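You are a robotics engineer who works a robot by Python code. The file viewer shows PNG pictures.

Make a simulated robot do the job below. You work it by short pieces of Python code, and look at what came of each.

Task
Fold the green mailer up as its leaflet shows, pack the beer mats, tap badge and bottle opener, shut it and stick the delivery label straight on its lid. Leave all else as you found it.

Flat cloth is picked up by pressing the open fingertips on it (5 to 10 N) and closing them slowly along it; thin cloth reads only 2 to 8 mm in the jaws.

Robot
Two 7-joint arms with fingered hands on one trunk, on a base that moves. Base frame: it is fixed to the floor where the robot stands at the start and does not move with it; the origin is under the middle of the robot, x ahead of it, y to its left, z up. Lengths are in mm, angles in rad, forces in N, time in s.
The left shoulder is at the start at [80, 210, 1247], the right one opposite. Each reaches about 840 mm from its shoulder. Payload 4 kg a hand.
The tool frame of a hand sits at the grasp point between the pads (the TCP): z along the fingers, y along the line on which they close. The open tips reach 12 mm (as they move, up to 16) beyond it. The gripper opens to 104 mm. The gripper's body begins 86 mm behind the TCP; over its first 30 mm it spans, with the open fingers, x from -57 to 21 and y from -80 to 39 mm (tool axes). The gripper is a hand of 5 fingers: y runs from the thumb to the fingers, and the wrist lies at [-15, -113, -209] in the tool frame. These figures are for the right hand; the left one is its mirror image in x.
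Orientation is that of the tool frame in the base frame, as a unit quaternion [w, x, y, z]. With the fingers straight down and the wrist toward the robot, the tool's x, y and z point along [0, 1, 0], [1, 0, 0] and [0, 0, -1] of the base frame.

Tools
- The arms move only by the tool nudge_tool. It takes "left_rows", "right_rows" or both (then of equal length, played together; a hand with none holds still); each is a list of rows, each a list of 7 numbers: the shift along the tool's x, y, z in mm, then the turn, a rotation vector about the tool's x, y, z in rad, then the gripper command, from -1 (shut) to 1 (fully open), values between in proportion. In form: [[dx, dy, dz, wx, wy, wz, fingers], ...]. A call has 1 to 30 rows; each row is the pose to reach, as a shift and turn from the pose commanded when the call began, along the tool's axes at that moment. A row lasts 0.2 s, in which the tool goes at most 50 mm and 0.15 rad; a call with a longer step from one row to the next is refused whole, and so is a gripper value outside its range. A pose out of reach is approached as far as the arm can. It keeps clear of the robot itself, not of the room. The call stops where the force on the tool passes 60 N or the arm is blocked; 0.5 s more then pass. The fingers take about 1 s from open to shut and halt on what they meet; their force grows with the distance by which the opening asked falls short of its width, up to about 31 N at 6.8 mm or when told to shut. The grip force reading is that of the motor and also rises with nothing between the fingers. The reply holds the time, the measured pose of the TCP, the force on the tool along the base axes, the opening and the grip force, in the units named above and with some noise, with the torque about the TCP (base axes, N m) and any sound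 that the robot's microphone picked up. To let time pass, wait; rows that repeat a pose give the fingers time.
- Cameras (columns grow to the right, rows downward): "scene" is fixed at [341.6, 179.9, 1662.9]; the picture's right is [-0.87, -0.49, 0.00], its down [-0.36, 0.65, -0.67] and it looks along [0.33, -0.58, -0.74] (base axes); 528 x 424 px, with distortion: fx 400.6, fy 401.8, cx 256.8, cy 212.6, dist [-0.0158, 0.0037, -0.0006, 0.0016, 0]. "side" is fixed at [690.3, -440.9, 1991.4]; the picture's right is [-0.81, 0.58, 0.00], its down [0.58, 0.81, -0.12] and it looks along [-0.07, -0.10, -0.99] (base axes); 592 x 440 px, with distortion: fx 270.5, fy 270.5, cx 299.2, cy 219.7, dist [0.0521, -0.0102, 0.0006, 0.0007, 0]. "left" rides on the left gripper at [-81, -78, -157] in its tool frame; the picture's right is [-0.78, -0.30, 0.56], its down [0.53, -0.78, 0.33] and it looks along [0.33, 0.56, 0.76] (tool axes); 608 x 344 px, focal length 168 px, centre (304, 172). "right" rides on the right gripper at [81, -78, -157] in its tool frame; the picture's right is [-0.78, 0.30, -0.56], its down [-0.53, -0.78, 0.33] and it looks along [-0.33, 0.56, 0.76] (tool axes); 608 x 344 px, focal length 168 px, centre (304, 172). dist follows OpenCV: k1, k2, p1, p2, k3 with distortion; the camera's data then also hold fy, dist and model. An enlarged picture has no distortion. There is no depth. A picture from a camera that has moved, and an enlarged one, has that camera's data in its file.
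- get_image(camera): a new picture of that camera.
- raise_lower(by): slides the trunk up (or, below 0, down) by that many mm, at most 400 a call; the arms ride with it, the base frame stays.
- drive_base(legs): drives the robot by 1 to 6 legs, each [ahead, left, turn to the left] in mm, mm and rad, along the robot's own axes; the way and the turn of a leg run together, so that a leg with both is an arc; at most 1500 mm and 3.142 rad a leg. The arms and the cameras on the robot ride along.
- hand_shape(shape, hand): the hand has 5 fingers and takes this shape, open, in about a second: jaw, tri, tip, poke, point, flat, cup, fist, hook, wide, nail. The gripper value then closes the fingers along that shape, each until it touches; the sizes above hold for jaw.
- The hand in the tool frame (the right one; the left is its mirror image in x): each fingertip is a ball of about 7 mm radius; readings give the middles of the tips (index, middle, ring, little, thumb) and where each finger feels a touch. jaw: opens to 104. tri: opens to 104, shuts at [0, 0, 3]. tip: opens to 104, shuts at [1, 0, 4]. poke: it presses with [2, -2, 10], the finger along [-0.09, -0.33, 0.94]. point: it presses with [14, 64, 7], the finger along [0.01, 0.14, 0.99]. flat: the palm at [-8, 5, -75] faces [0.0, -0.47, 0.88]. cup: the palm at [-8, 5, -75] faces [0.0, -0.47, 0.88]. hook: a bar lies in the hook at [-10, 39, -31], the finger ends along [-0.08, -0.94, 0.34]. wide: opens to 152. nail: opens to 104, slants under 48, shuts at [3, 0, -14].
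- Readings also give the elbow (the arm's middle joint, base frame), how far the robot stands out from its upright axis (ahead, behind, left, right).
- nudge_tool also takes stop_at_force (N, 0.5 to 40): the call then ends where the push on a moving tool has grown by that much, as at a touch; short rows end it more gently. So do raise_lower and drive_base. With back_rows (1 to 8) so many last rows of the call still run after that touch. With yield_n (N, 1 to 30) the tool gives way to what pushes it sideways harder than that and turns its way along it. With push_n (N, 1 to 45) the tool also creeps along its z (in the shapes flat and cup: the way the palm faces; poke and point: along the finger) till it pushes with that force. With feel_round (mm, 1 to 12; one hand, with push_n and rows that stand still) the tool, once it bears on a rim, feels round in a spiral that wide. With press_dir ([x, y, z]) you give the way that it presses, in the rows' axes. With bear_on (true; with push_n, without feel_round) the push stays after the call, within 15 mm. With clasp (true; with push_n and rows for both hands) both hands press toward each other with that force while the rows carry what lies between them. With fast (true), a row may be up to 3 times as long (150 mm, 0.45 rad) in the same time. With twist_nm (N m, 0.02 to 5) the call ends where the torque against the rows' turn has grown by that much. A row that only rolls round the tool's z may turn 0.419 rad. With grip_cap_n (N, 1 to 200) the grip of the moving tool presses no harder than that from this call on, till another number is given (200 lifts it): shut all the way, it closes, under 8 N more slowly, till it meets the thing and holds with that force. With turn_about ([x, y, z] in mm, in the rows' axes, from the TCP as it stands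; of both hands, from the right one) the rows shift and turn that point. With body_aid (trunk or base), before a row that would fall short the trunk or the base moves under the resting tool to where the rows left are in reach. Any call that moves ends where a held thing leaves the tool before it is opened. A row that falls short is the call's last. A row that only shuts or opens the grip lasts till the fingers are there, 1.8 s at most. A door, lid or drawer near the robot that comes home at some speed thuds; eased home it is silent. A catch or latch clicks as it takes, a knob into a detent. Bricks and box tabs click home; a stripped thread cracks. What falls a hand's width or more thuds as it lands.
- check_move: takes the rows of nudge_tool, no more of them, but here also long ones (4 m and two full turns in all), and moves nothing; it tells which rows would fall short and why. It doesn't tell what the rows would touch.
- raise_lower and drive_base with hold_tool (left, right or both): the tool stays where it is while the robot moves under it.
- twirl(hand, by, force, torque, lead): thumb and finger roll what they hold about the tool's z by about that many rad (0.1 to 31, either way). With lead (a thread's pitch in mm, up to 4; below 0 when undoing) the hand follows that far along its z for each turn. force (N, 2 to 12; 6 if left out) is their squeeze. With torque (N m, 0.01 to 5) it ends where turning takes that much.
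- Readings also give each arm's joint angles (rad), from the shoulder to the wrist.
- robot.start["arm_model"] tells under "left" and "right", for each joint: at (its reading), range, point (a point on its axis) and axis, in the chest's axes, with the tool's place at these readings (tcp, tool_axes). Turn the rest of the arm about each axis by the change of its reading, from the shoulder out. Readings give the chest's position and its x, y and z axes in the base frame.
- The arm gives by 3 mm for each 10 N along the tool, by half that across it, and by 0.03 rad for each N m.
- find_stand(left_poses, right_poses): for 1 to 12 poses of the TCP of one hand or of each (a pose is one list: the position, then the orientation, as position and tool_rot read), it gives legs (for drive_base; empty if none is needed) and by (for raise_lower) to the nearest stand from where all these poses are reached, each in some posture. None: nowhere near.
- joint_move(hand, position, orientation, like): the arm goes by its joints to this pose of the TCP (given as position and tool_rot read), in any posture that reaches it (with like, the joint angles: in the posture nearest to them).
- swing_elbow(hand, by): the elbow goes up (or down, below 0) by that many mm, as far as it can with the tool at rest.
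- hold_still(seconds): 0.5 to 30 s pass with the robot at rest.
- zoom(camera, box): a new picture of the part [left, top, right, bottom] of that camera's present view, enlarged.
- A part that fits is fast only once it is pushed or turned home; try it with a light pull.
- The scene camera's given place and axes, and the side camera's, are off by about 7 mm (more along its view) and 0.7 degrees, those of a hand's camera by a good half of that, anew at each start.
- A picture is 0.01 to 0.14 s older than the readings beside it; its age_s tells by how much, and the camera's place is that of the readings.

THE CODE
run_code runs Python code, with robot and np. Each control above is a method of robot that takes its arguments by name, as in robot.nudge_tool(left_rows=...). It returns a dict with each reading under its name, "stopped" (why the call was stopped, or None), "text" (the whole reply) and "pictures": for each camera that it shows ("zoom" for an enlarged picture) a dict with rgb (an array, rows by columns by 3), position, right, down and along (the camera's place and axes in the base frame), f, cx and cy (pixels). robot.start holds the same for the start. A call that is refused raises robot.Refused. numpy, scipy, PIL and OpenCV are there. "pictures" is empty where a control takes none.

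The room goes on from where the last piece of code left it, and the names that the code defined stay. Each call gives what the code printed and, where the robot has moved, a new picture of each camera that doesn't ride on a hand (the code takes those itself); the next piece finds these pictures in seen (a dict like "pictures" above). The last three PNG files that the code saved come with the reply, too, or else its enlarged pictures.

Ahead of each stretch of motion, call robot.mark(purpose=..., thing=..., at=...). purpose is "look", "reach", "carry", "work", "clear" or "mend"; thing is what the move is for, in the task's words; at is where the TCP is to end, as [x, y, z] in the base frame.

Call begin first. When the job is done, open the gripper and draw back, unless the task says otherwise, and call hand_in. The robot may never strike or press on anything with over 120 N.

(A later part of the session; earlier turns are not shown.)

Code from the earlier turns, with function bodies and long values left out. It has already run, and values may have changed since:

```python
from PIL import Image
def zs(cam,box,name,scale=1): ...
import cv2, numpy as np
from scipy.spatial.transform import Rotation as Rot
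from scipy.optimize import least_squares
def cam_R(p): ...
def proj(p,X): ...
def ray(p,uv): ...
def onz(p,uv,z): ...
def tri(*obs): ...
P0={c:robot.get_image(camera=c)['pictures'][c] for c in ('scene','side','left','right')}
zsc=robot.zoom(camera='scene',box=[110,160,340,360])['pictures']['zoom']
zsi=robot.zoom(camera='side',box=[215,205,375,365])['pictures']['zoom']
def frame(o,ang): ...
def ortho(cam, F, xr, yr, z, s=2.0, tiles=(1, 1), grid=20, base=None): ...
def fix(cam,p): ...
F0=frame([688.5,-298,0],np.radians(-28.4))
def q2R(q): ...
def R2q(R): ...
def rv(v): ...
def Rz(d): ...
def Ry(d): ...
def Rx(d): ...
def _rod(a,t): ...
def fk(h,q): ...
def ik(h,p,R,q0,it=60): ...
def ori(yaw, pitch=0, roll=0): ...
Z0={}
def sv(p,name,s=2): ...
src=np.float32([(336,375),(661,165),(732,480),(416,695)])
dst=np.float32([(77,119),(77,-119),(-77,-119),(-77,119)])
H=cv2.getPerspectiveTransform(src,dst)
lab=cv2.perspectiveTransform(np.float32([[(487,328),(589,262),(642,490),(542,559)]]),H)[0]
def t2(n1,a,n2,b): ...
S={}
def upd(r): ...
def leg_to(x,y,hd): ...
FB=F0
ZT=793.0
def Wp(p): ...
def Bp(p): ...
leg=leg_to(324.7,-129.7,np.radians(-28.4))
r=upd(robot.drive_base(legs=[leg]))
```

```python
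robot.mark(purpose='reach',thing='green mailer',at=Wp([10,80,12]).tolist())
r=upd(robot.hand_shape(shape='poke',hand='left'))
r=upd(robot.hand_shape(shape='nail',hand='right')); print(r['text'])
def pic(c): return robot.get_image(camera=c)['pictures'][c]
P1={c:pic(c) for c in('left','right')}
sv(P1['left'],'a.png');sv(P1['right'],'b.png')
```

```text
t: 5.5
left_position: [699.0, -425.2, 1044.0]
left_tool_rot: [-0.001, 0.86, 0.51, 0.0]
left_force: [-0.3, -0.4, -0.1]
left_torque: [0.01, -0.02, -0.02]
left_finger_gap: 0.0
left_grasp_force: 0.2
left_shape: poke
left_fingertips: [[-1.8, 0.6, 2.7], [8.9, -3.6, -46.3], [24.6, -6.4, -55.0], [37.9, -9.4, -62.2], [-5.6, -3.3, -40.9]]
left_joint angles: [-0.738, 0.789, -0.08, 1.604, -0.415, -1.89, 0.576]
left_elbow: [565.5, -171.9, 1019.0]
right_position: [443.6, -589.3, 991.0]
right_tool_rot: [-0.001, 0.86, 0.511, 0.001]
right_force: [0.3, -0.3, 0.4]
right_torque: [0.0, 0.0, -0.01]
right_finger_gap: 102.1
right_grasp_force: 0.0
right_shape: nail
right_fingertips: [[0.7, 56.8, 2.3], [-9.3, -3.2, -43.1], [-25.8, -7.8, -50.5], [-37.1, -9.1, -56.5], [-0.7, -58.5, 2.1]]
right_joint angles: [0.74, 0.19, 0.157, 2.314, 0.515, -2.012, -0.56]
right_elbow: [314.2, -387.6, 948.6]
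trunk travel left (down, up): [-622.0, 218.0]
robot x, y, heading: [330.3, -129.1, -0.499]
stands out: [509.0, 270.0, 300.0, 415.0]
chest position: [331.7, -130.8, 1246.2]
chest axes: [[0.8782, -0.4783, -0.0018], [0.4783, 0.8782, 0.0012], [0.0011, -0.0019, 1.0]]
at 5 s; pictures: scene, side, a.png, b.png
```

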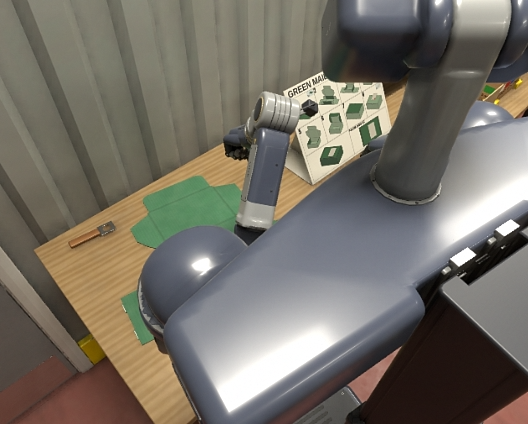

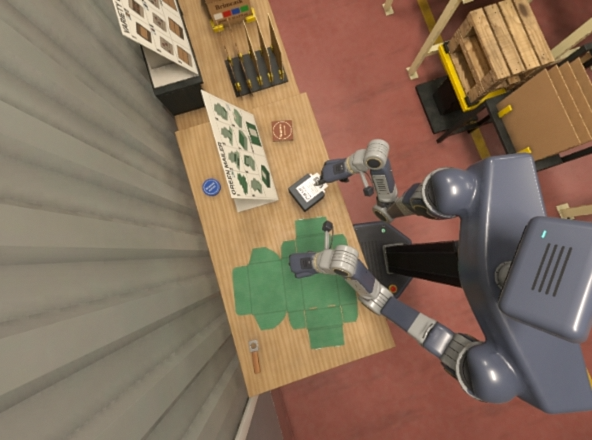

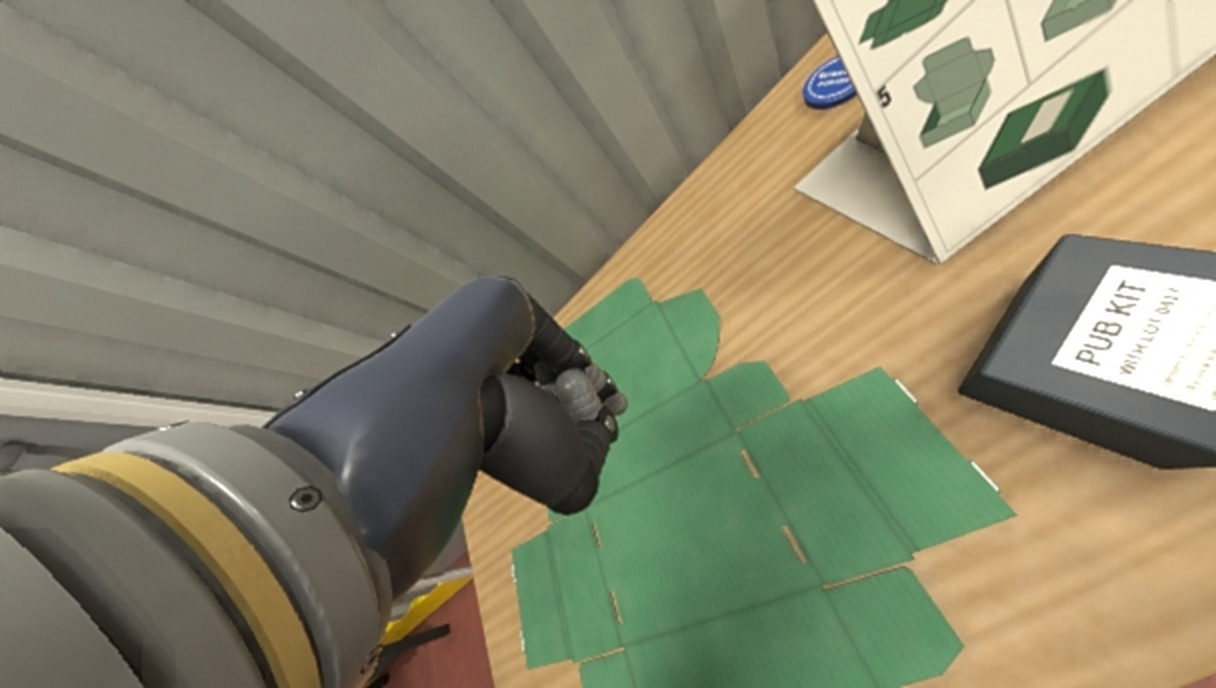

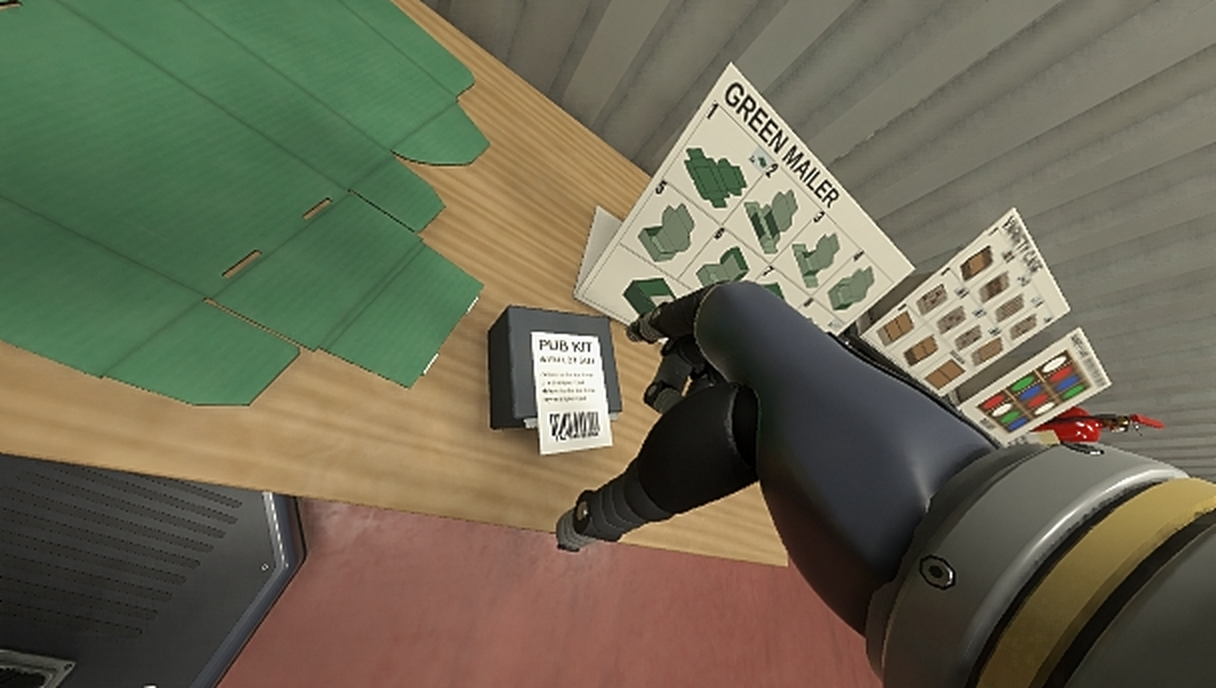

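```python
CMD={};GR={'left':-1.0,'right':1.0}
def meas(h): return np.array(S[h+'_position'],float),q2R(S[h+'_tool_rot'])
def sync(h): CMD[h]=meas(h)
sync('left');sync('right')
def g_of(gap): return float(np.clip(2*gap/104-1,-1,1))
def BO(yaw,pitch=0,roll=0): return FB[1]@ori(yaw,pitch,roll)
def pose(pt,R,off=(0,0,0)):
    # tool point 'off' at box point pt
    return Wp(pt)-R@np.array(off,float),R
def seglen(a,b,v,w):
    return max(np.linalg.norm(b[0]-a[0])/v,np.linalg.norm(Rot.from_matrix(a[1].T@b[1]).as_rotvec())/w,1e-6)
def sample(h,wps,v,w,n=None,start=None):
    st=start or CMD[h]
    W=[(st[0],st[1],GR[h])]
    for x in wps: W.append((np.array(x[0],float),x[1],x[2] if len(x)>2 else W[-1][2]))
    L=np.cumsum([0]+[max(seglen(W[i],W[i+1],v,w),abs(W[i+1][2]-W[i][2])/0.45) for i in range(len(W)-1)])
    if n is None: n=max(1,int(np.ceil(L[-1]-1e-6)))
    out=[]
    for s in np.linspace(0,L[-1],n+1)[1:]:
        i=min(np.searchsorted(L,s-1e-9)-1,len(W)-2);i=max(i,0);f=(s-L[i])/(L[i+1]-L[i])
        a,b=W[i],W[i+1]
        out.append((a[0]+(b[0]-a[0])*f,a[1]@rv(f*Rot.from_matrix(a[1].T@b[1]).as_rotvec()),a[2]+(b[2]-a[2])*f))
    return out
def torows(h,ps):
    p0,R0=CMD[h]
    return [[float(x) for x in np.r_[R0.T@(p-p0),Rot.from_matrix(R0.T@R).as_rotvec(),np.clip(g,-1,1)]] for p,R,g in ps]
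def brief(r,hs=('left','right')):
    for h in hs:
        p,R=meas(h)
        print(h,'B',Bp(p).round(1),'err',(FB[1].T@(p-CMD[h][0])).round(1),'rot err %.3f'%np.linalg.norm(Rot.from_matrix(CMD[h][1].T@R).as_rotvec()),'F',(FB[1].T@np.array(S[h+'_force'])).round(1),'gap',S[h+'_finger_gap'],'gf',S[h+'_grasp_force'],'elb',Bp(S[h+'_elbow']).round(0))
    std=('t','left_position','left_tool_rot','left_force','left_torque','left_finger_gap','left_grasp_force','left_shape','left_fingertips','left_joint angles','left_elbow','trunk travel left (down, up)','robot x, y, heading','stands out','chest position','chest axes')
    std=set(std)|{k.replace('left_','right_') for k in std}
    for ln in r['text'].split('\n'):
        if ln.split(':')[0] not in std: print('  >',ln)
    if r.get('stopped'): print('STOPPED',r['stopped'])
def plan(left=None,right=None,v=40,w=0.13,hold=0):
    W={h:x for h,x in(('left',left),('right',right)) if x}
    n=max(len(sample(h,x,v,w)) for h,x in W.items())
    PS={h:sample(h,x,v,w,n) for h,x in W.items()}
    for h in PS: PS[h]+=[PS[h][-1]]*hold
    return PS
def chk(left=None,right=None,v=40,w=0.13):
    PS=plan(left,right,v,w)
    n=len(next(iter(PS.values())))
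    idx=np.unique(np.round(np.linspace(0,n-1,min(n,30))).astype(int))
    r=robot.check_move(**{h+'_rows':torows(h,[PS[h][i] for i in idx]) for h in PS}); print(n,'rows:',r['text'])
def go(left=None,right=None,v=40,w=0.13,hold=0,quiet=False,**kw):
    PS=plan(left,right,v,w,hold)
    n=len(next(iter(PS.values())))
    for i in range(0,n,30):
        r=upd(robot.nudge_tool(**{h+'_rows':torows(h,PS[h][i:i+30]) for h in PS},**kw))
        for h in PS:
            x=PS[h][i:i+30][-1]; CMD[h]=(x[0],x[1]); GR[h]=x[2]
        if r.get('stopped'): break
    if not quiet: brief(r,tuple(PS))
    odd=r.get('stopped') or 'push_n' in kw or 'yield_n' in kw
    for h in PS:
        p,R=meas(h)
        if odd or np.linalg.norm(p-CMD[h][0])>8:
            F=R.T@np.array(S[h+'_force']); 
            CMD[h]=(p-R@(F*[0.15,0.15,0.3])*(np.linalg.norm(F)>1.5),CMD[h][1] if np.linalg.norm(Rot.from_matrix(CMD[h][1].T@R).as_rotvec())<0.02 else R)
    return r
def tips(h):
    p,R=meas(h); return np.array([Bp(p+R@np.array(t)) for t in S[h+'_fingertips']])
POKE={'left':np.array([-1.8,0.6,2.7]),'right':np.array([1.8,0.6,2.7])}
RL=BO(-75,25); RR=BO(0,0)
Lw=[pose((-5,92,50),RL,POKE['left'])]
Rw=[pose((-110,-230,150),BO(0))+(0.3,),pose((-140,-60,45),RR)+(g_of(40),)]
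chk(Lw,Rw)
```

```text
11 rows: right hand would fall short: row 4, 5, 6, 7, 8, 9, 10, 11 (row 4: the arm would meet the robot's body; short by 35.0 mm and 0.0 rad; another posture of the arm reaches the last pose; with body_aid the robot looks for a place from which the rows are in reach)
left fingertips at the last pose, as now bent (base frame): [[728.0, -213.0, 843.0], [744.0, -191.0, 886.0], [761.0, -189.0, 892.0], [775.0, -187.0, 898.0], [729.0, -191.0, 881.0]]
right fingertips at the last pose, as now bent (base frame): [[587.0, -311.0, 835.0], [529.0, -290.0, 881.0], [518.0, -302.0, 889.0], [511.0, -312.0, 895.0], [485.0, -256.0, 836.0]]
at 5 s; pictures: scene, side
```

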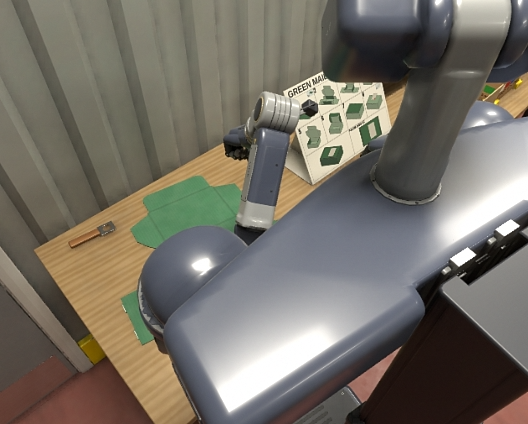

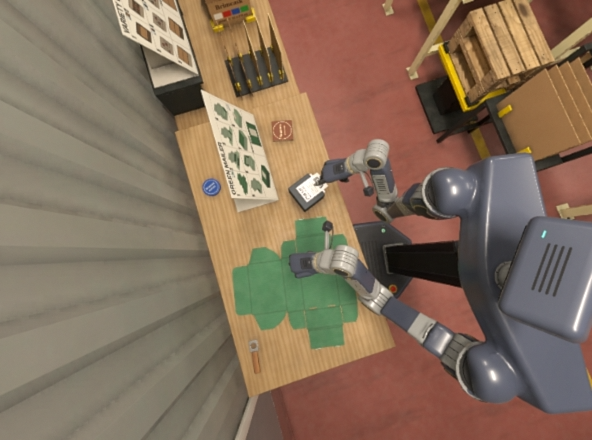

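```python
for Rw in ([pose((-50,-230,130),BO(10))+(0.3,),pose((-90,-120,70),BO(5)),pose((-140,-60,45),BO(0))+(g_of(40),)],
           [pose((-70,-240,120),BO(15))+(0.3,),pose((-135,-60,45),BO(15))+(g_of(40),)],
           [pose((-70,-240,120),BO(15))+(0.3,),pose((-135,-60,45),BO(0,-10))+(g_of(40),)]):
    chk(Lw,Rw)
```

```text
11 rows: every row is in reach
left fingertips at the last pose, as now bent (base frame): [[728.0, -213.0, 843.0], [744.0, -191.0, 886.0], [761.0, -189.0, 892.0], [775.0, -187.0, 898.0], [729.0, -191.0, 881.0]]
right fingertips at the last pose, as now bent (base frame): [[587.0, -311.0, 835.0], [529.0, -290.0, 881.0], [518.0, -302.0, 889.0], [511.0, -312.0, 895.0], [485.0, -256.0, 836.0]]
11 rows: every row is in reach
left fingertips at the last pose, as now bent (base frame): [[728.0, -213.0, 843.0], [744.0, -191.0, 886.0], [761.0, -189.0, 892.0], [775.0, -187.0, 898.0], [729.0, -191.0, 881.0]]
right fingertips at the last pose, as now bent (base frame): [[597.0, -299.0, 835.0], [535.0, -294.0, 881.0], [528.0, -308.0, 889.0], [524.0, -320.0, 895.0], [484.0, -272.0, 836.0]]
11 rows: every row is in reach
left fingertips at the last pose, as now bent (base frame): [[728.0, -213.0, 843.0], [744.0, -191.0, 886.0], [761.0, -189.0, 892.0], [775.0, -187.0, 898.0], [729.0, -191.0, 881.0]]
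right fingertips at the last pose, as now bent (base frame): [[590.0, -313.0, 825.0], [540.0, -296.0, 881.0], [530.0, -308.0, 890.0], [524.0, -319.0, 896.0], [490.0, -258.0, 846.0]]
at 5 s; pictures: scene, side
```

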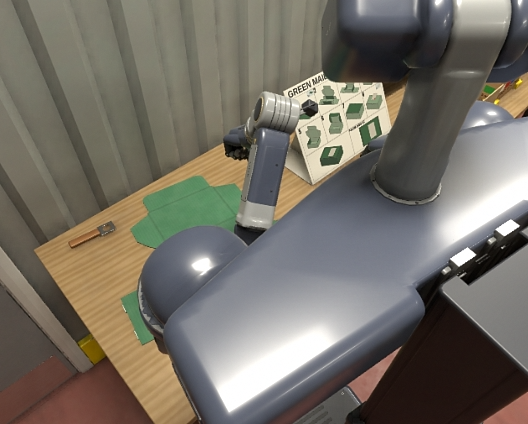

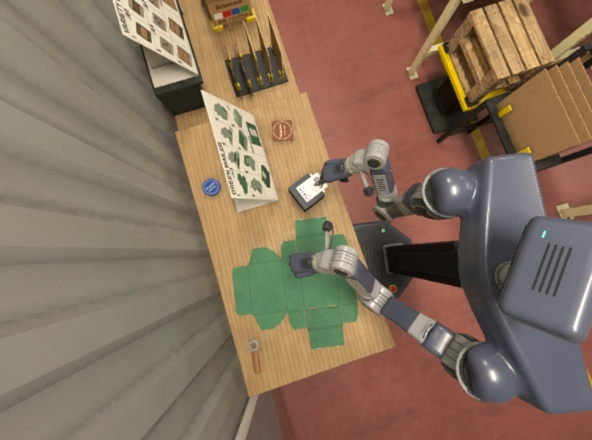

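```python
Rw=[pose((-70,-240,120),BO(15))+(0.3,),pose((-143,-60,40),BO(5))+(g_of(40),)]
Lw=[pose((-5,92,35),RL,POKE['left'])]
robot.mark(purpose='reach',thing='green mailer',at=Rw[-1][0].tolist())
r=go(Lw,Rw)
print(S['right_fingertips'],S['right_joint angles'],S['left_joint angles'])
P2={c:pic(c) for c in('left','right')}
sv(P2['left'],'a.png');sv(P2['right'],'b.png')
p=zs('side',[270,190,430,370],'c.png',2)
```

```text
left B [-5.2 98.9 39.4] err [-1.5  4.8  2.2] rot err 0.005 F [-0.3 -0.3 -0.4] gap 0.0 gf 0.0 elb [-325.  179.  152.]
right B [-141.3  -59.2   38.6] err [ 1.7  0.8 -1.4] rot err 0.002 F [ 0.3 -0.4  0.1] gap 40.7 gf 0.2 elb [-546. -165.  264.]
  > left joints allow a turn about the tool's z of: [2.618, -2.967]
  > right joints allow a turn about the tool's z of: [0.0, -2.094]
[[0.9, 27.1, -14.1], [-9.3, -3.8, -46.9], [-25.1, -7.0, -55.5], [-35.7, -7.7, -61.4], [0.4, -27.5, -14.3]] [0.333, -0.845, -0.782, 2.112, -0.744, -0.834, 0.309] [-0.052, 0.038, 0.415, 1.557, 1.068, -1.662, -1.599]
at 9 s; pictures: scene, side, a.png, b.png, c.png
```

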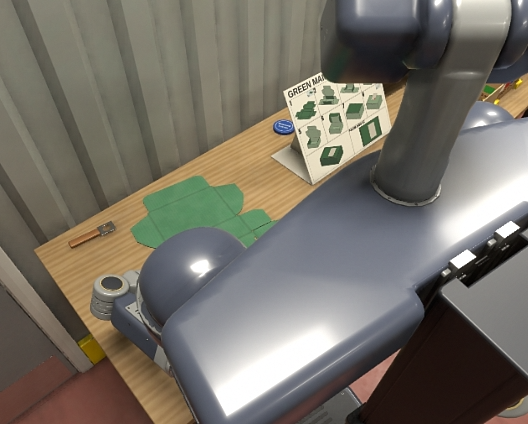

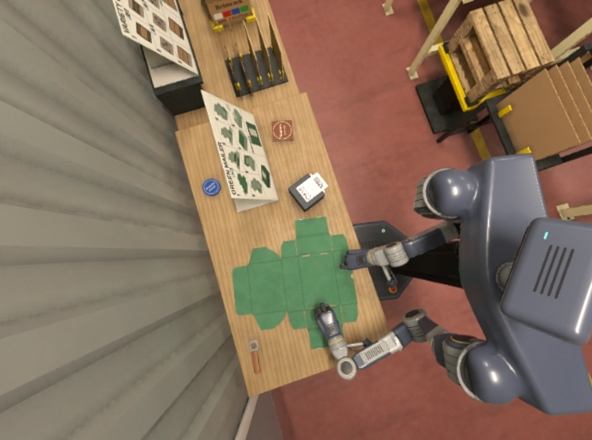

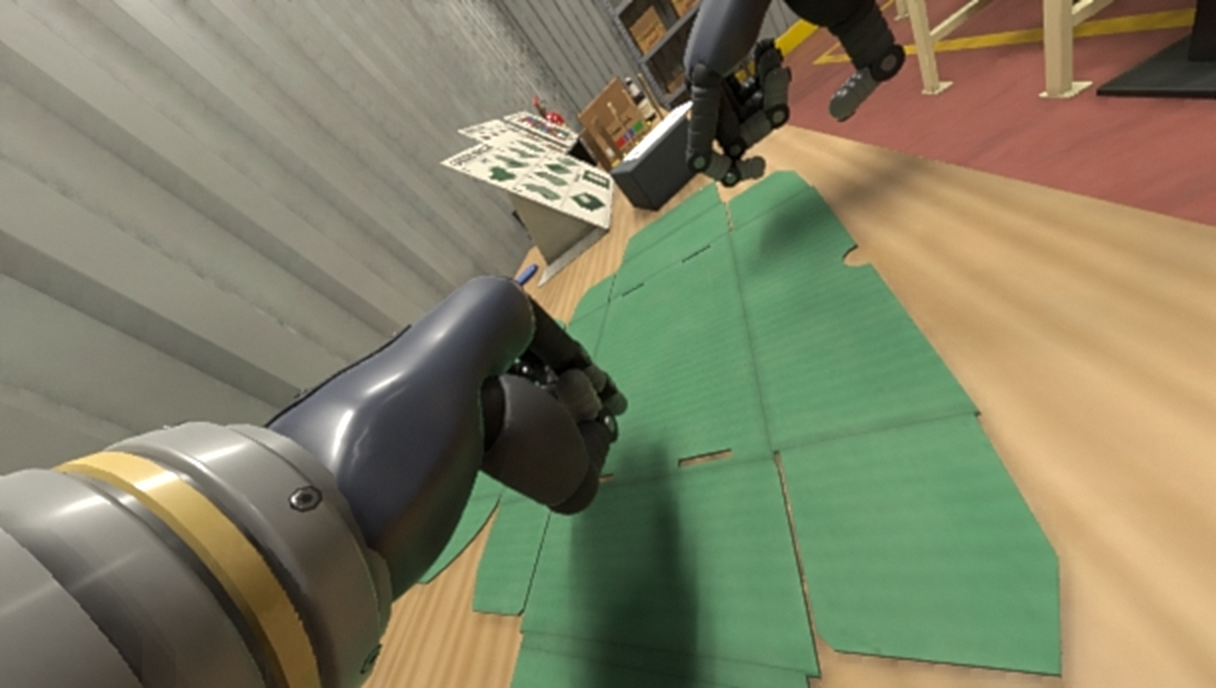

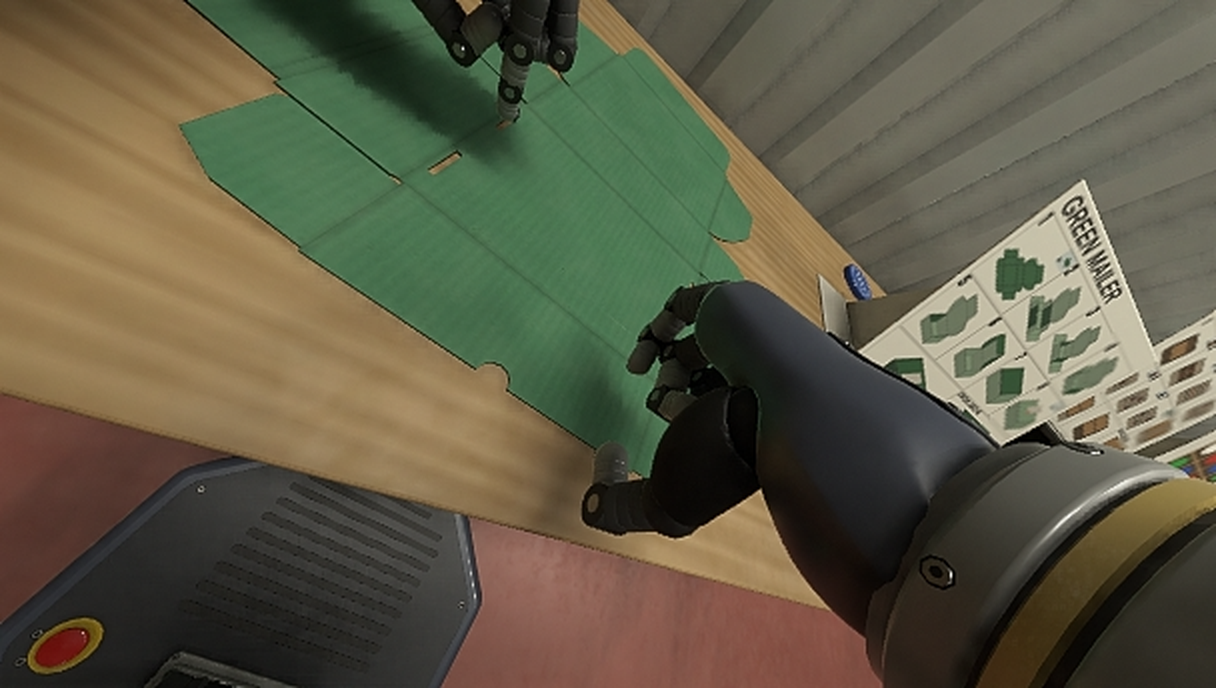

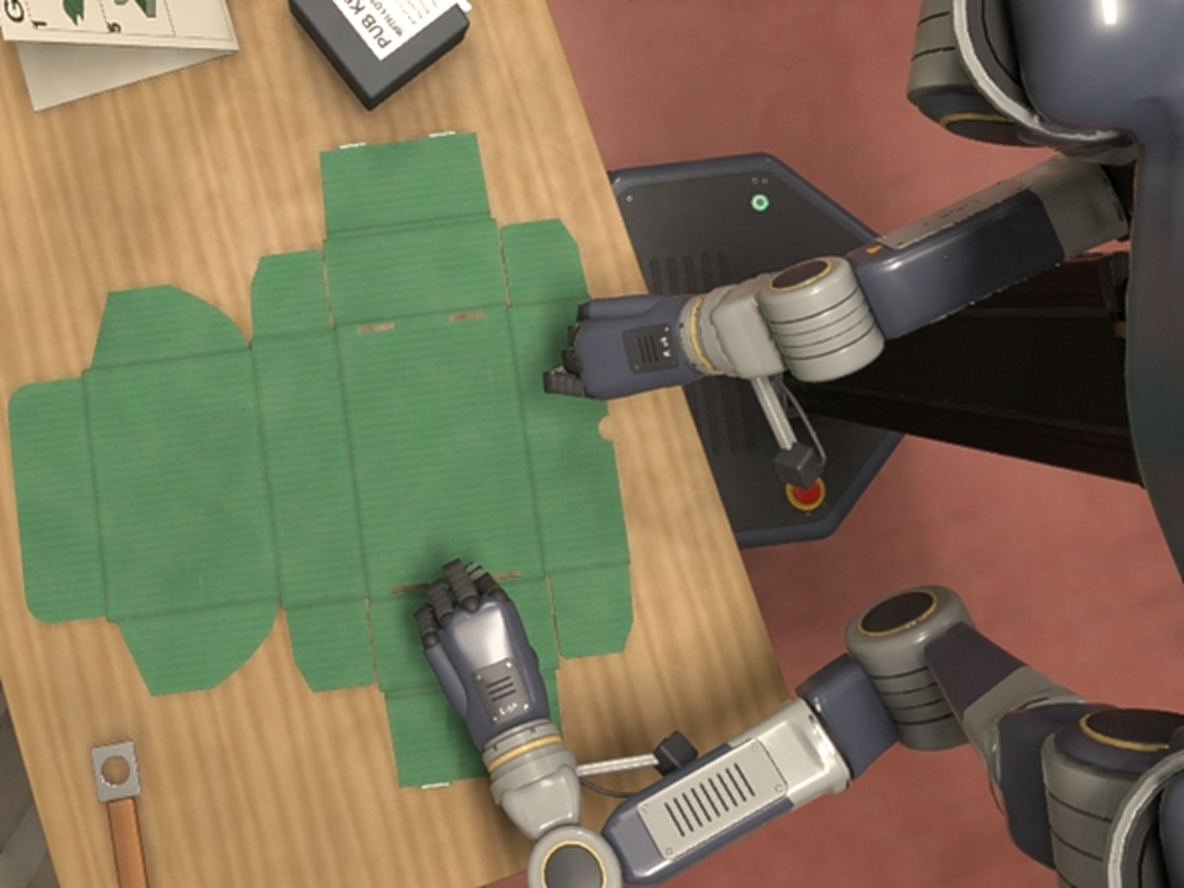

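```python
p=zs('left',[330,10,470,105],'a.png',2)
zl=p
p=zs('right',[200,150,360,280],'b.png',2)
p=zs('right',[195,0,315,80],'c.png',2)
print(robot.zoom(camera='right',box=[195,0,315,80]).keys())
for nm,a,b in [('ear front-left corner',(1059,673),(275,95)),('wall corner',(979,413),(299,248)),('ear chamfer',(1058,553),(180,126)),('hinge',(777,451),(399,182)),('slot front',(731,455),(430,172)),('slot back',(680,463),(461,155))]:
    X,e=tri((P2['left'],np.array(a)/2),(P2['right'],np.array(b)/2)); print(nm,Bp(X),e,Bp(onz(P2['left'],np.array(a)/2,795)),Bp(onz(P2['right'],np.array(b)/2,795)))
print(proj(P2['left'],[Wp(t) for t in tips('right')])*2,proj(P2['right'],[Wp(t) for t in tips('right')])*2,proj(P2['right'],[Wp(t) for t in tips('left')])*2)
```

```text
dict_keys(['stopped', 'text', '4.30 times; it has an f, cx and cy of its own', 'pictures'])
ear front-left corner [-113.8   179.33   15.75] [18.5, 18.5] [-129.12  188.83    2.  ] [-88.9  180.21   2.  ]
wall corner [-147.53  116.11   -9.5 ] [0.4, 0.4] [-145.25  122.76    2.  ] [-152.33  110.67    2.  ]
ear chamfer [-140.67  169.19   14.01] [1.1, 1.1] [-141.4   164.97    2.  ] [-136.02  179.8     2.  ]
hinge [-75.72 116.96  -7.32] [0.2, 0.2] [-78.56 122.62   2.  ] [-82.47 112.32   2.  ]
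slot front [-51.76 113.    -8.99] [0.7, 0.7] [-57.21 120.17   2.  ] [-60.36 107.78   2.  ]
slot back [-20.38 111.31  -8.97] [1.3, 1.3] [-28.73 118.97   2.  ] [-29.75 106.27   2.  ]
[[754.32 172.55]
 [775.88  90.83]
 [768.99  72.14]
 [762.36  61.81]
 [839.89 113.04]] [[633.03 358.93]
 [675.54 402.25]
 [711.94 421.06]
 [737.69 431.12]
 [605.68 448.05]] [[506.12 112.27]
 [495.21   7.9 ]
 [497.07 -24.54]
 [497.57 -51.93]
 [488.75  30.77]]
at 9 s; pictures: a.png, b.png, c.png
```

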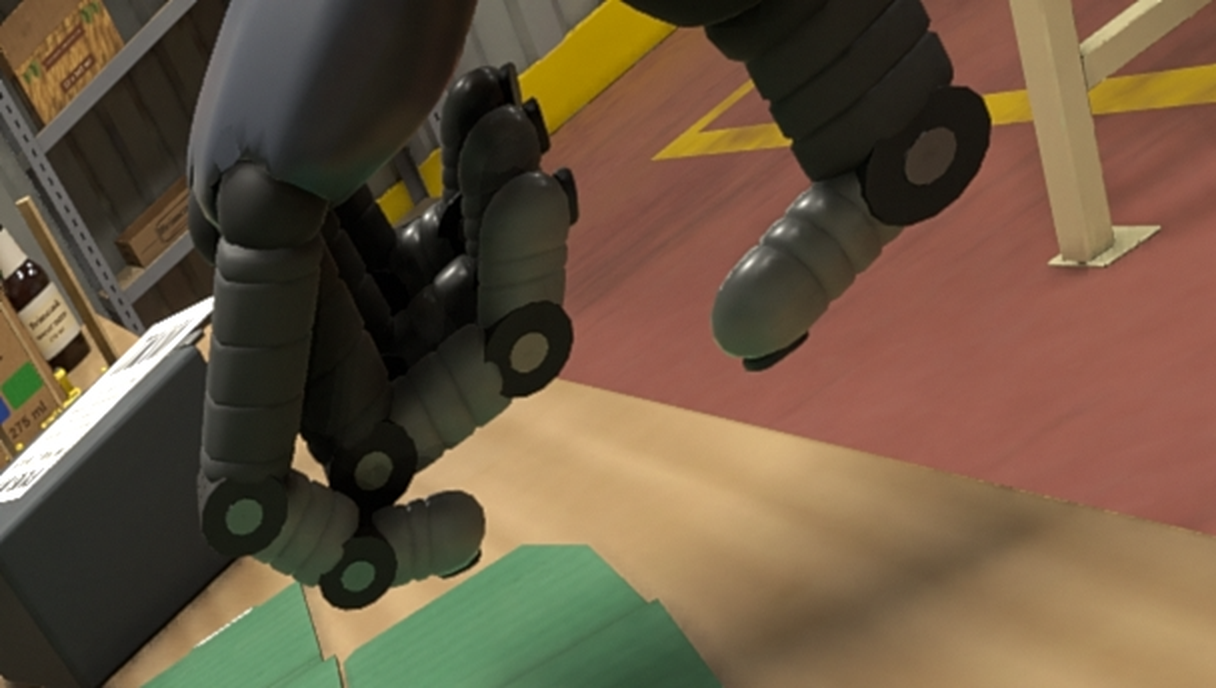

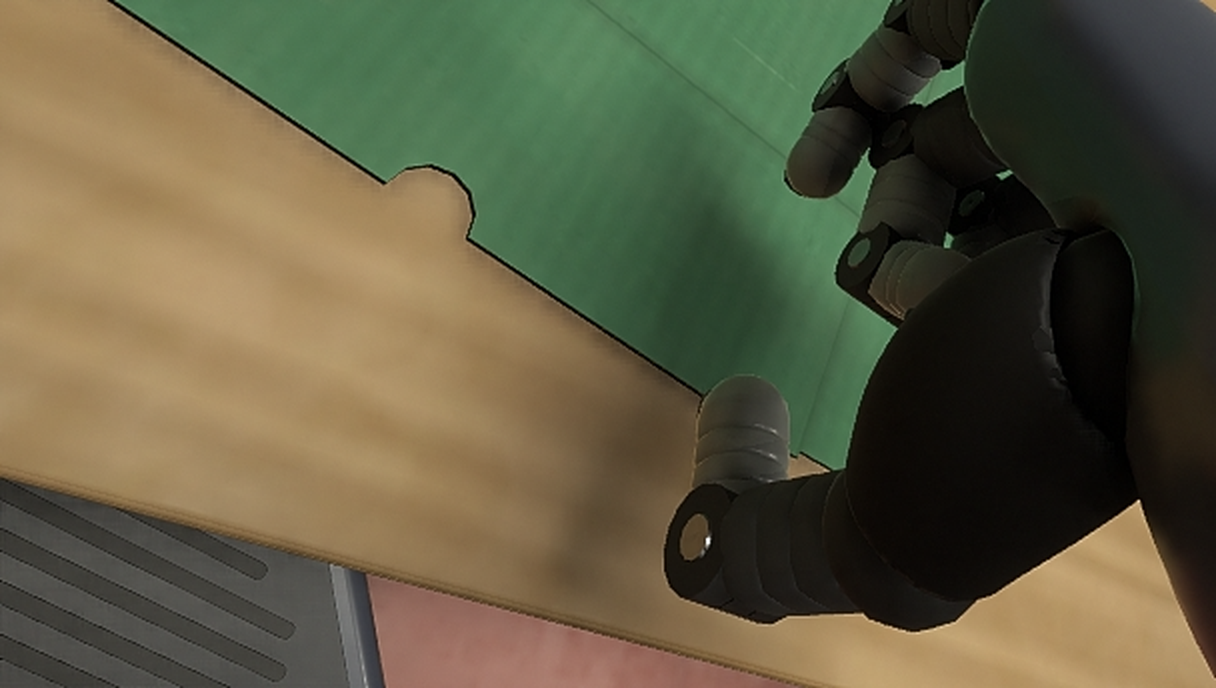

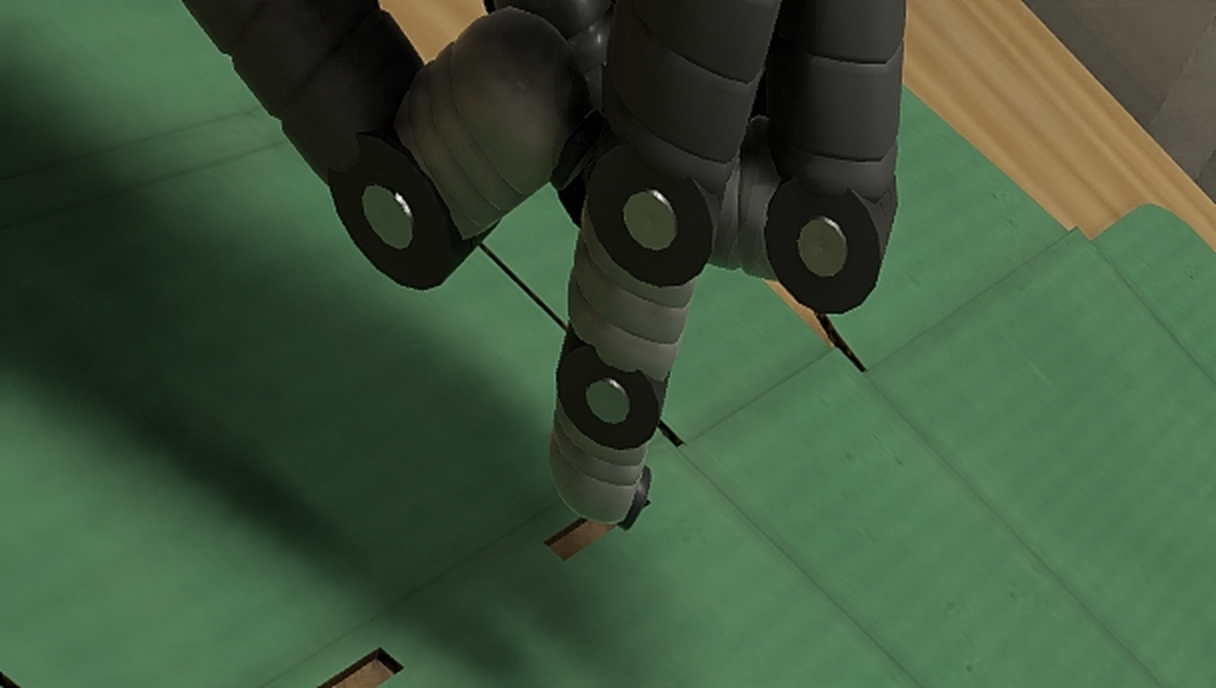

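```python
tgt=pose((-5,90,-12),RL,POKE['left'])
robot.mark(purpose='reach',thing='green mailer',at=pose((-5,90,0),RL,POKE['left'])[0].tolist())
r=go(left=[tgt],v=5,stop_at_force=3)
print(tips('left'))
```

```text
left B [-5.7 93.6 -1.5] err [-2.   1.6  8.3] rot err 0.005 F [-0.9  0.1  1.8] gap 0.0 gf 0.1 elb [-326.  180.  154.]
  > left_touch: [[-2.5, -2.6, 8.0], -, -, -, -]
  > left joints allow a turn about the tool's z of: [2.443, -3.84]
  > stopped in row 10 (left hand): the force on the tool changed by as much as was asked; the commanded pose now lies on the row's line, as far along as the tool got
STOPPED stopped in row 10 (left hand): the force on the tool changed by as much as was asked; the commanded pose now lies on the row's line, as far along as the tool got
[[ -7.02  91.54  -3.69]
 [ -3.24 118.06  38.92]
 [ 10.26 128.19  45.64]
 [ 21.57 137.25  50.91]
 [-16.54 111.77  34.13]]
at 11 s; pictures: scene, side
```

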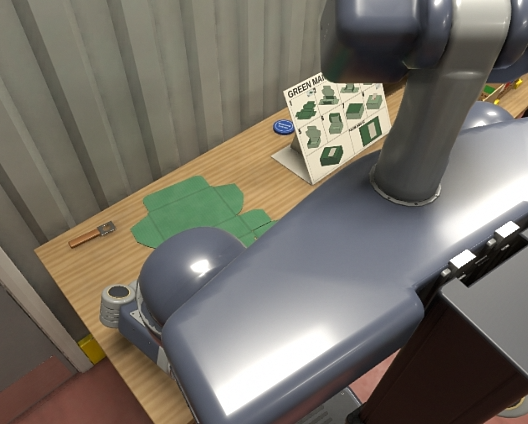

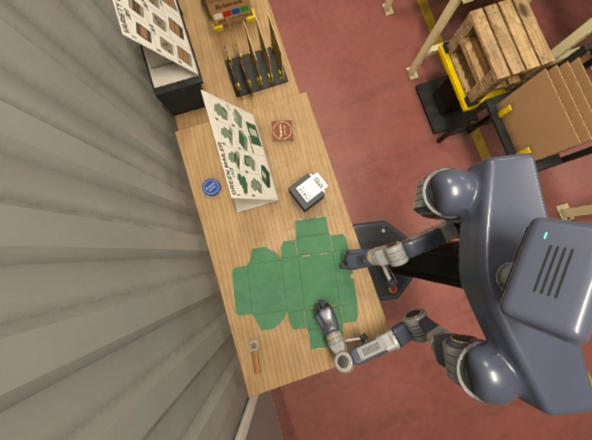

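```python
ZT=781.0
def press(h,n,d=(0,0,-1),rows=4,bear=True):
    R=CMD[h][1]
    r=upd(robot.nudge_tool(**{h+'_rows':[[0,0,0,0,0,0,GR[h]]]*rows},push_n=n,press_dir=[float(x) for x in R.T@FB[1]@np.array(d,float)],bear_on=bear))
    brief(r,(h,))
    p,Rm=meas(h);F=R.T@np.array(S[h+'_force']);CMD[h]=(p-R@(F*[0.15,0.15,0.3]),R)
    return r
robot.mark(purpose='work',thing='green mailer',at=meas('left')[0].tolist())
r=press('left',10)
print(tips('left')[0])
P3={c:pic(c) for c in('left','right')}
# straight outline pieces (half, y>0), side-camera rectified measures
half=[[(-150.5,14),(-150.5,112)],[(-148.8,118),(-145.5,158)],[(-144,163.5),(-134,184)],[(-130,186.5),(-85,186.5)],[(-73,196),(-70.3,268)],[(-68,272.3),(-57,272.3)],[(-23,272.3),(23,272.3)],[(57,272.3),(68,272.3)],[(70.3,268),(73,196)],[(85,186.5),(130,186.5)],[(134,184),(144,163.5)],[(220,172),(267,172)],[(271.5,169),(292,110)],[(305,102),(345,102)],[(368,78),(368,2)]]
EP=[];EN=[]
for sgn in(1,-1):
    for a,b in half:
        a=np.array(a,float);b=np.array(b,float);L=np.linalg.norm(b-a);t=(b-a)/L;n=np.array([-t[1],t[0]])
        for s in np.linspace(0,L,max(2,int(L/8))):
            q=a+t*s;EP.append([q[0],q[1]*sgn]);EN.append([n[0],n[1]*sgn])
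EP=np.array(EP);EN=np.array(EN)
def corr(p,c):
    q=dict(p);R=cam_R(p);q['position']=np.array(p['position'],float)+R.T@c[:3]
    R2=(R.T@rv(c[3:6]/1000)).T;q['right'],q['down'],q['along']=R2;return q
def bpts(E,b):
    W=np.c_[E*b[3],np.zeros(len(E))]@Rz(b[2]).T+[b[0],b[1],783.0];return W
def edges(p,pc,b,rng):
    im=p['rgb'].astype(np.float32);g=(im[...,1]-im[...,0])/(im.sum(-1)+30)
    u=proj(pc,bpts(EP,b));t=proj(pc,bpts(EP+np.c_[-EN[:,1],EN[:,0]],b))-u;o=proj(pc,bpts(EP+EN,b))-u
    n=np.c_[-t[:,1],t[:,0]];n/=np.linalg.norm(n,axis=1)[:,None];n*=np.sign((n*o).sum(1))[:,None]
    dep=(bpts(EP,b)-pc['position'])@cam_R(pc)[2]
    out=[];s=np.arange(-rng,rng+.01,.25)
    for i in range(len(EP)):
        q=u[i]+s[:,None]*n[i]
        if dep[i]<30 or q.min()<1 or q[:,0].max()>im.shape[1]-2 or q[:,1].max()>im.shape[0]-2: continue
        v=cv2.remap(g,q[:,:1].astype(np.float32),q[:,1:].astype(np.float32),cv2.INTER_LINEAR)[:,0]
        if v[:4].mean()<0.08 or v[-4:].mean()>-0.05: continue
        th=(v[:4].mean()+v[-4:].mean())/2;k=np.argmax(v<th)
        if (v[k:]>th+0.02).any(): continue
        out.append((i,u[i]+n[i]*(s[k-1]+.25*(v[k-1]-th)/(v[k-1]-v[k])),n[i]))
    return out
IM=[('scene',zsc,-1),('side',zsi,-1),('left',P0['left'],0),('right',P0['right'],0)]+[(c,P[c],j+1) for j,P in enumerate((P1,P2,P3)) for c in('left','right')]
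cams=['scene','side','left','right']
x=np.zeros(4+24+6*len(IM));x[:4]=[688.5,-298,-28.4,1.01]
def camof(x,k):
    c,p,j=IM[k];i=cams.index(c);return corr(p,x[4+6*i:10+6*i]+x[28+6*k:34+6*k])
for rng in (10,6,4,3):
    OB=[edges(IM[k][1],camof(x,k),x[:4],rng) for k in range(len(IM))]
    def res(x):
        o=[]
        for k,ob in enumerate(OB):
            if not ob: continue
            idx=[a[0] for a in ob];u=proj(camof(x,k),bpts(EP[idx],x[:4]))
            o.append(((u-np.array([a[1] for a in ob]))*np.array([a[2] for a in ob])).sum(1)/1.0)
        o.append(x[4:28]/np.r_[[5,5,7,8,8,8]*2,[2.5,2.5,2.5,4,4,4]*2])
        o.append(x[28:]/np.concatenate([[.01]*6 if j<0 else ([2]*3+[2]*3 if j==0 else [.8]*3+[2]*3) for c,p,j in IM]))
        return np.concatenate(o)
    s=least_squares(res,x,loss='soft_l1');x=s.x
    print(rng,[len(o) for o in OB],x[:4].round(3),np.sqrt(np.mean(s.fun**2)))
print(x[3]);print(x[4:28].reshape(4,6));print(x[28:].reshape(-1,6))
```

```text
left B [-5.4 94.7  9. ] err [ 0.2  1.2 -1. ] rot err 0.012 F [-1.2  0.8  8.6] gap 0.0 gf 0.1 elb [-326.  180.  166.]
  > left_mean force: [-0.08, 1.29, 8.08]
  > left_still pressing with: 10
  > left_touch: [[-3.7, 3.0, 10.2], -, -, -, -]
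  > right_mean force: [0.02, 0.11, -0.14]
  > left joints allow a turn about the tool's z of: [2.443, -3.84]
[-6.   92.42  6.99]
10 [133, 168, 143, 112, 78, 75, 61, 74, 63, 78] [ 693.43 -298.62  -28.07    1.01] 0.6803223017461019
6 [143, 168, 147, 127, 99, 79, 83, 79, 78, 82] [ 693.48 -298.29  -28.05    1.01] 0.2890020515143745
4 [145, 168, 151, 142, 101, 79, 87, 83, 82, 93] [ 693.47 -298.3   -28.06    1.01] 0.24044044520509014
3 [145, 168, 151, 144, 102, 78, 85, 84, 83, 93] [ 693.51 -298.3   -28.06    1.01] 0.22135938867736538
1.0063569533123897
[[ -4.71  -0.99  -0.97  -6.1    2.76  -1.89]
 [ -2.06   0.09   3.05  -2.6   -2.19  -2.97]
 [ -0.27  -0.55   0.3  -12.36   3.4    3.61]
 [ -1.38  -2.73   4.87  -5.23  -5.62  -1.9 ]]
[[-0.   -0.   -0.   -0.    0.   -0.  ]
 [-0.    0.    0.   -0.   -0.   -0.  ]
 [-0.55  1.4   0.   -0.43  0.05 -0.38]
 [-0.39  2.18 -1.06 -0.6   0.25  0.41]
 [-0.18  0.   -0.07 -0.86 -1.45  0.6 ]
 [ 0.02 -0.21  0.1   0.64 -0.07 -0.26]
 [ 0.22  0.09 -0.16  0.18  1.48  0.28]
 [-0.01 -0.29  0.2  -0.32 -0.57 -0.43]
 [ 0.02 -0.36  0.27  0.08  0.61  0.19]
 [-0.07  0.05  0.08 -0.53 -0.46 -0.15]]
at 13 s; pictures: scene, side
```

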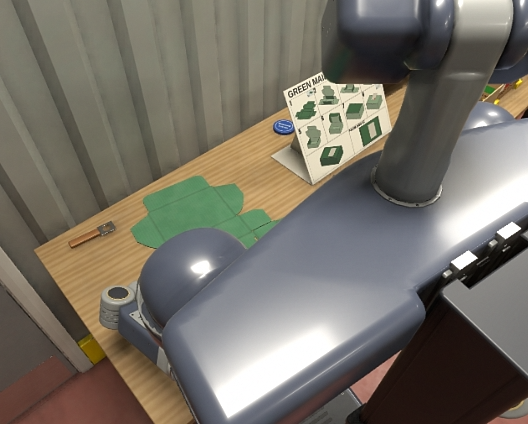

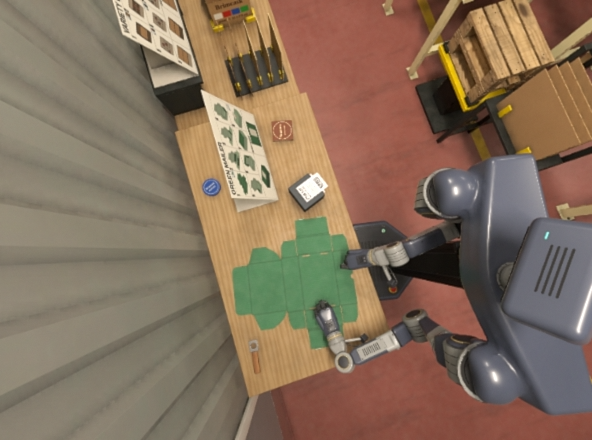

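```python
CC={c:x[4+6*i:10+6*i].copy() for i,c in enumerate(cams)}
def fix(cam,p): return corr(p,CC[cam])
FB=frame([693.5,-298.3,0],np.radians(-28.06))
def pic(c): return fix(c,robot.get_image(camera=c)['pictures'][c])
def zs(cam,box,name=None,scale=2):
    p=fix(cam,robot.zoom(camera=cam,box=[int(b) for b in box])['pictures']['zoom'])
    if name: sv(p,name,scale)
    return p
def onplane(p,uv,P,n):
    o,d=ray(p,uv); return o+d*((P-o)@n)/(d@n)
pz=fix('left',zl)
pr,Rr=meas('right')
for nm,uv,xo in [('idx MCP',(270,205),6),('idx PIP',(243,516),8),('idx DIP',(358,574),7),('idx nail tip',(481,553),0),('idx nail back',(441,575),0),('idx tip',(450,525),0),('idx DIP bottom',(358,607),3),('th IP',(930,155),8),('th nail tip',(745,366),0),('th nail back',(806,337),0),('th tip',(762,312),0),('mid PIP',(372,468),-3),('mid DIP',(529,351),-3)]:
    X=onplane(pz,np.array(uv)/2,pr+Rr@[xo,0,0],Rr[:,0]); print(nm,Rr.T@(X-pr))
print(tips('right'))
```

```text
idx MCP [  6.    29.9  -77.91]
idx PIP [  8.    56.19 -40.39]
idx DIP [  7.    44.16 -17.91]
idx nail tip [ 0.   24.14 -4.76]
idx nail back [ 0.   31.69 -5.6 ]
idx tip [ -0.    26.67 -12.98]
idx DIP bottom [  3.    46.87 -10.92]
th IP [  8.   -50.01 -20.89]
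th nail tip [  0.   -22.88  -6.25]
th nail back [  0.   -31.9   -4.41]
th tip [  0.   -27.35 -12.59]
mid PIP [ -3.    33.66 -29.96]
mid DIP [ -3.     4.17 -30.14]
[[-120.88  -58.25   65.7 ]
 [-150.85  -70.92   98.5 ]
 [-152.76  -86.93  107.1 ]
 [-152.6   -97.55  113.  ]
 [-175.26  -63.17   65.9 ]]
at 13 s; pictures: none, as the robot has not moved
```

```python
TH=np.array([0.4,-27.5,-14.3]); IX=np.array([0.9,27.1,-14.1])
RR=BO(3,2.5)
robot.mark(purpose='reach',thing='green mailer front wall',at=pose((-162,-62,8),RR,TH)[0].tolist())
r=go(right=[pose((-162,-62,20),RR,TH)],v=25,quiet=True)
r=go(right=[pose((-162,-62,2),RR,TH)],v=3,stop_at_force=2.5)
print(tips('right'))
def zat(cam,pt,half,name=None,scale=2):
    p0=pic(cam);u=proj(p0,Wp(pt))[0];H,Wd=p0['rgb'].shape[:2];hv=half*H/Wd
    u=[np.clip(u[0],half,Wd-half),np.clip(u[1],hv,H-hv)]
    return zs(cam,[u[0]-half,u[1]-hv,u[0]+half,u[1]+hv],name,scale)
p=zat('left',(-140,-62,10),50,'a.png'); p=zat('right',(-150,-62,5),50,'b.png')
```

```text
right B [-132.7  -61.3   -5.7] err [ 1.3 -0.4  5.4] rot err 0.006 F [-0.  -0.6  0.9] gap 40.7 gf 0.0 elb [-536. -170.  262.]
  > left_still pressing with: 10
  > left_touch: [[-3.7, 3.0, 9.4], -, -, -, -]
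  > right_touch: [[4.7, 23.9, -5.9], -, -, -, -]
  > right joints allow a turn about the tool's z of: [0.0, -2.618]
  > stopped in row 6 (right hand): the force on the tool changed by as much as was asked; the commanded pose now lies on the row's line, as far along as the tool got
STOPPED stopped in row 6 (right hand): the force on the tool changed by as much as was asked; the commanded pose now lies on the row's line, as far along as the tool got
[[-106.29  -58.89    9.56]
 [-137.93  -70.96   40.98]
 [-140.58  -86.95   49.43]
 [-140.92  -97.59   55.28]
 [-161.45  -62.28    7.57]]
at 16 s; pictures: scene, side, a.png, b.png
```

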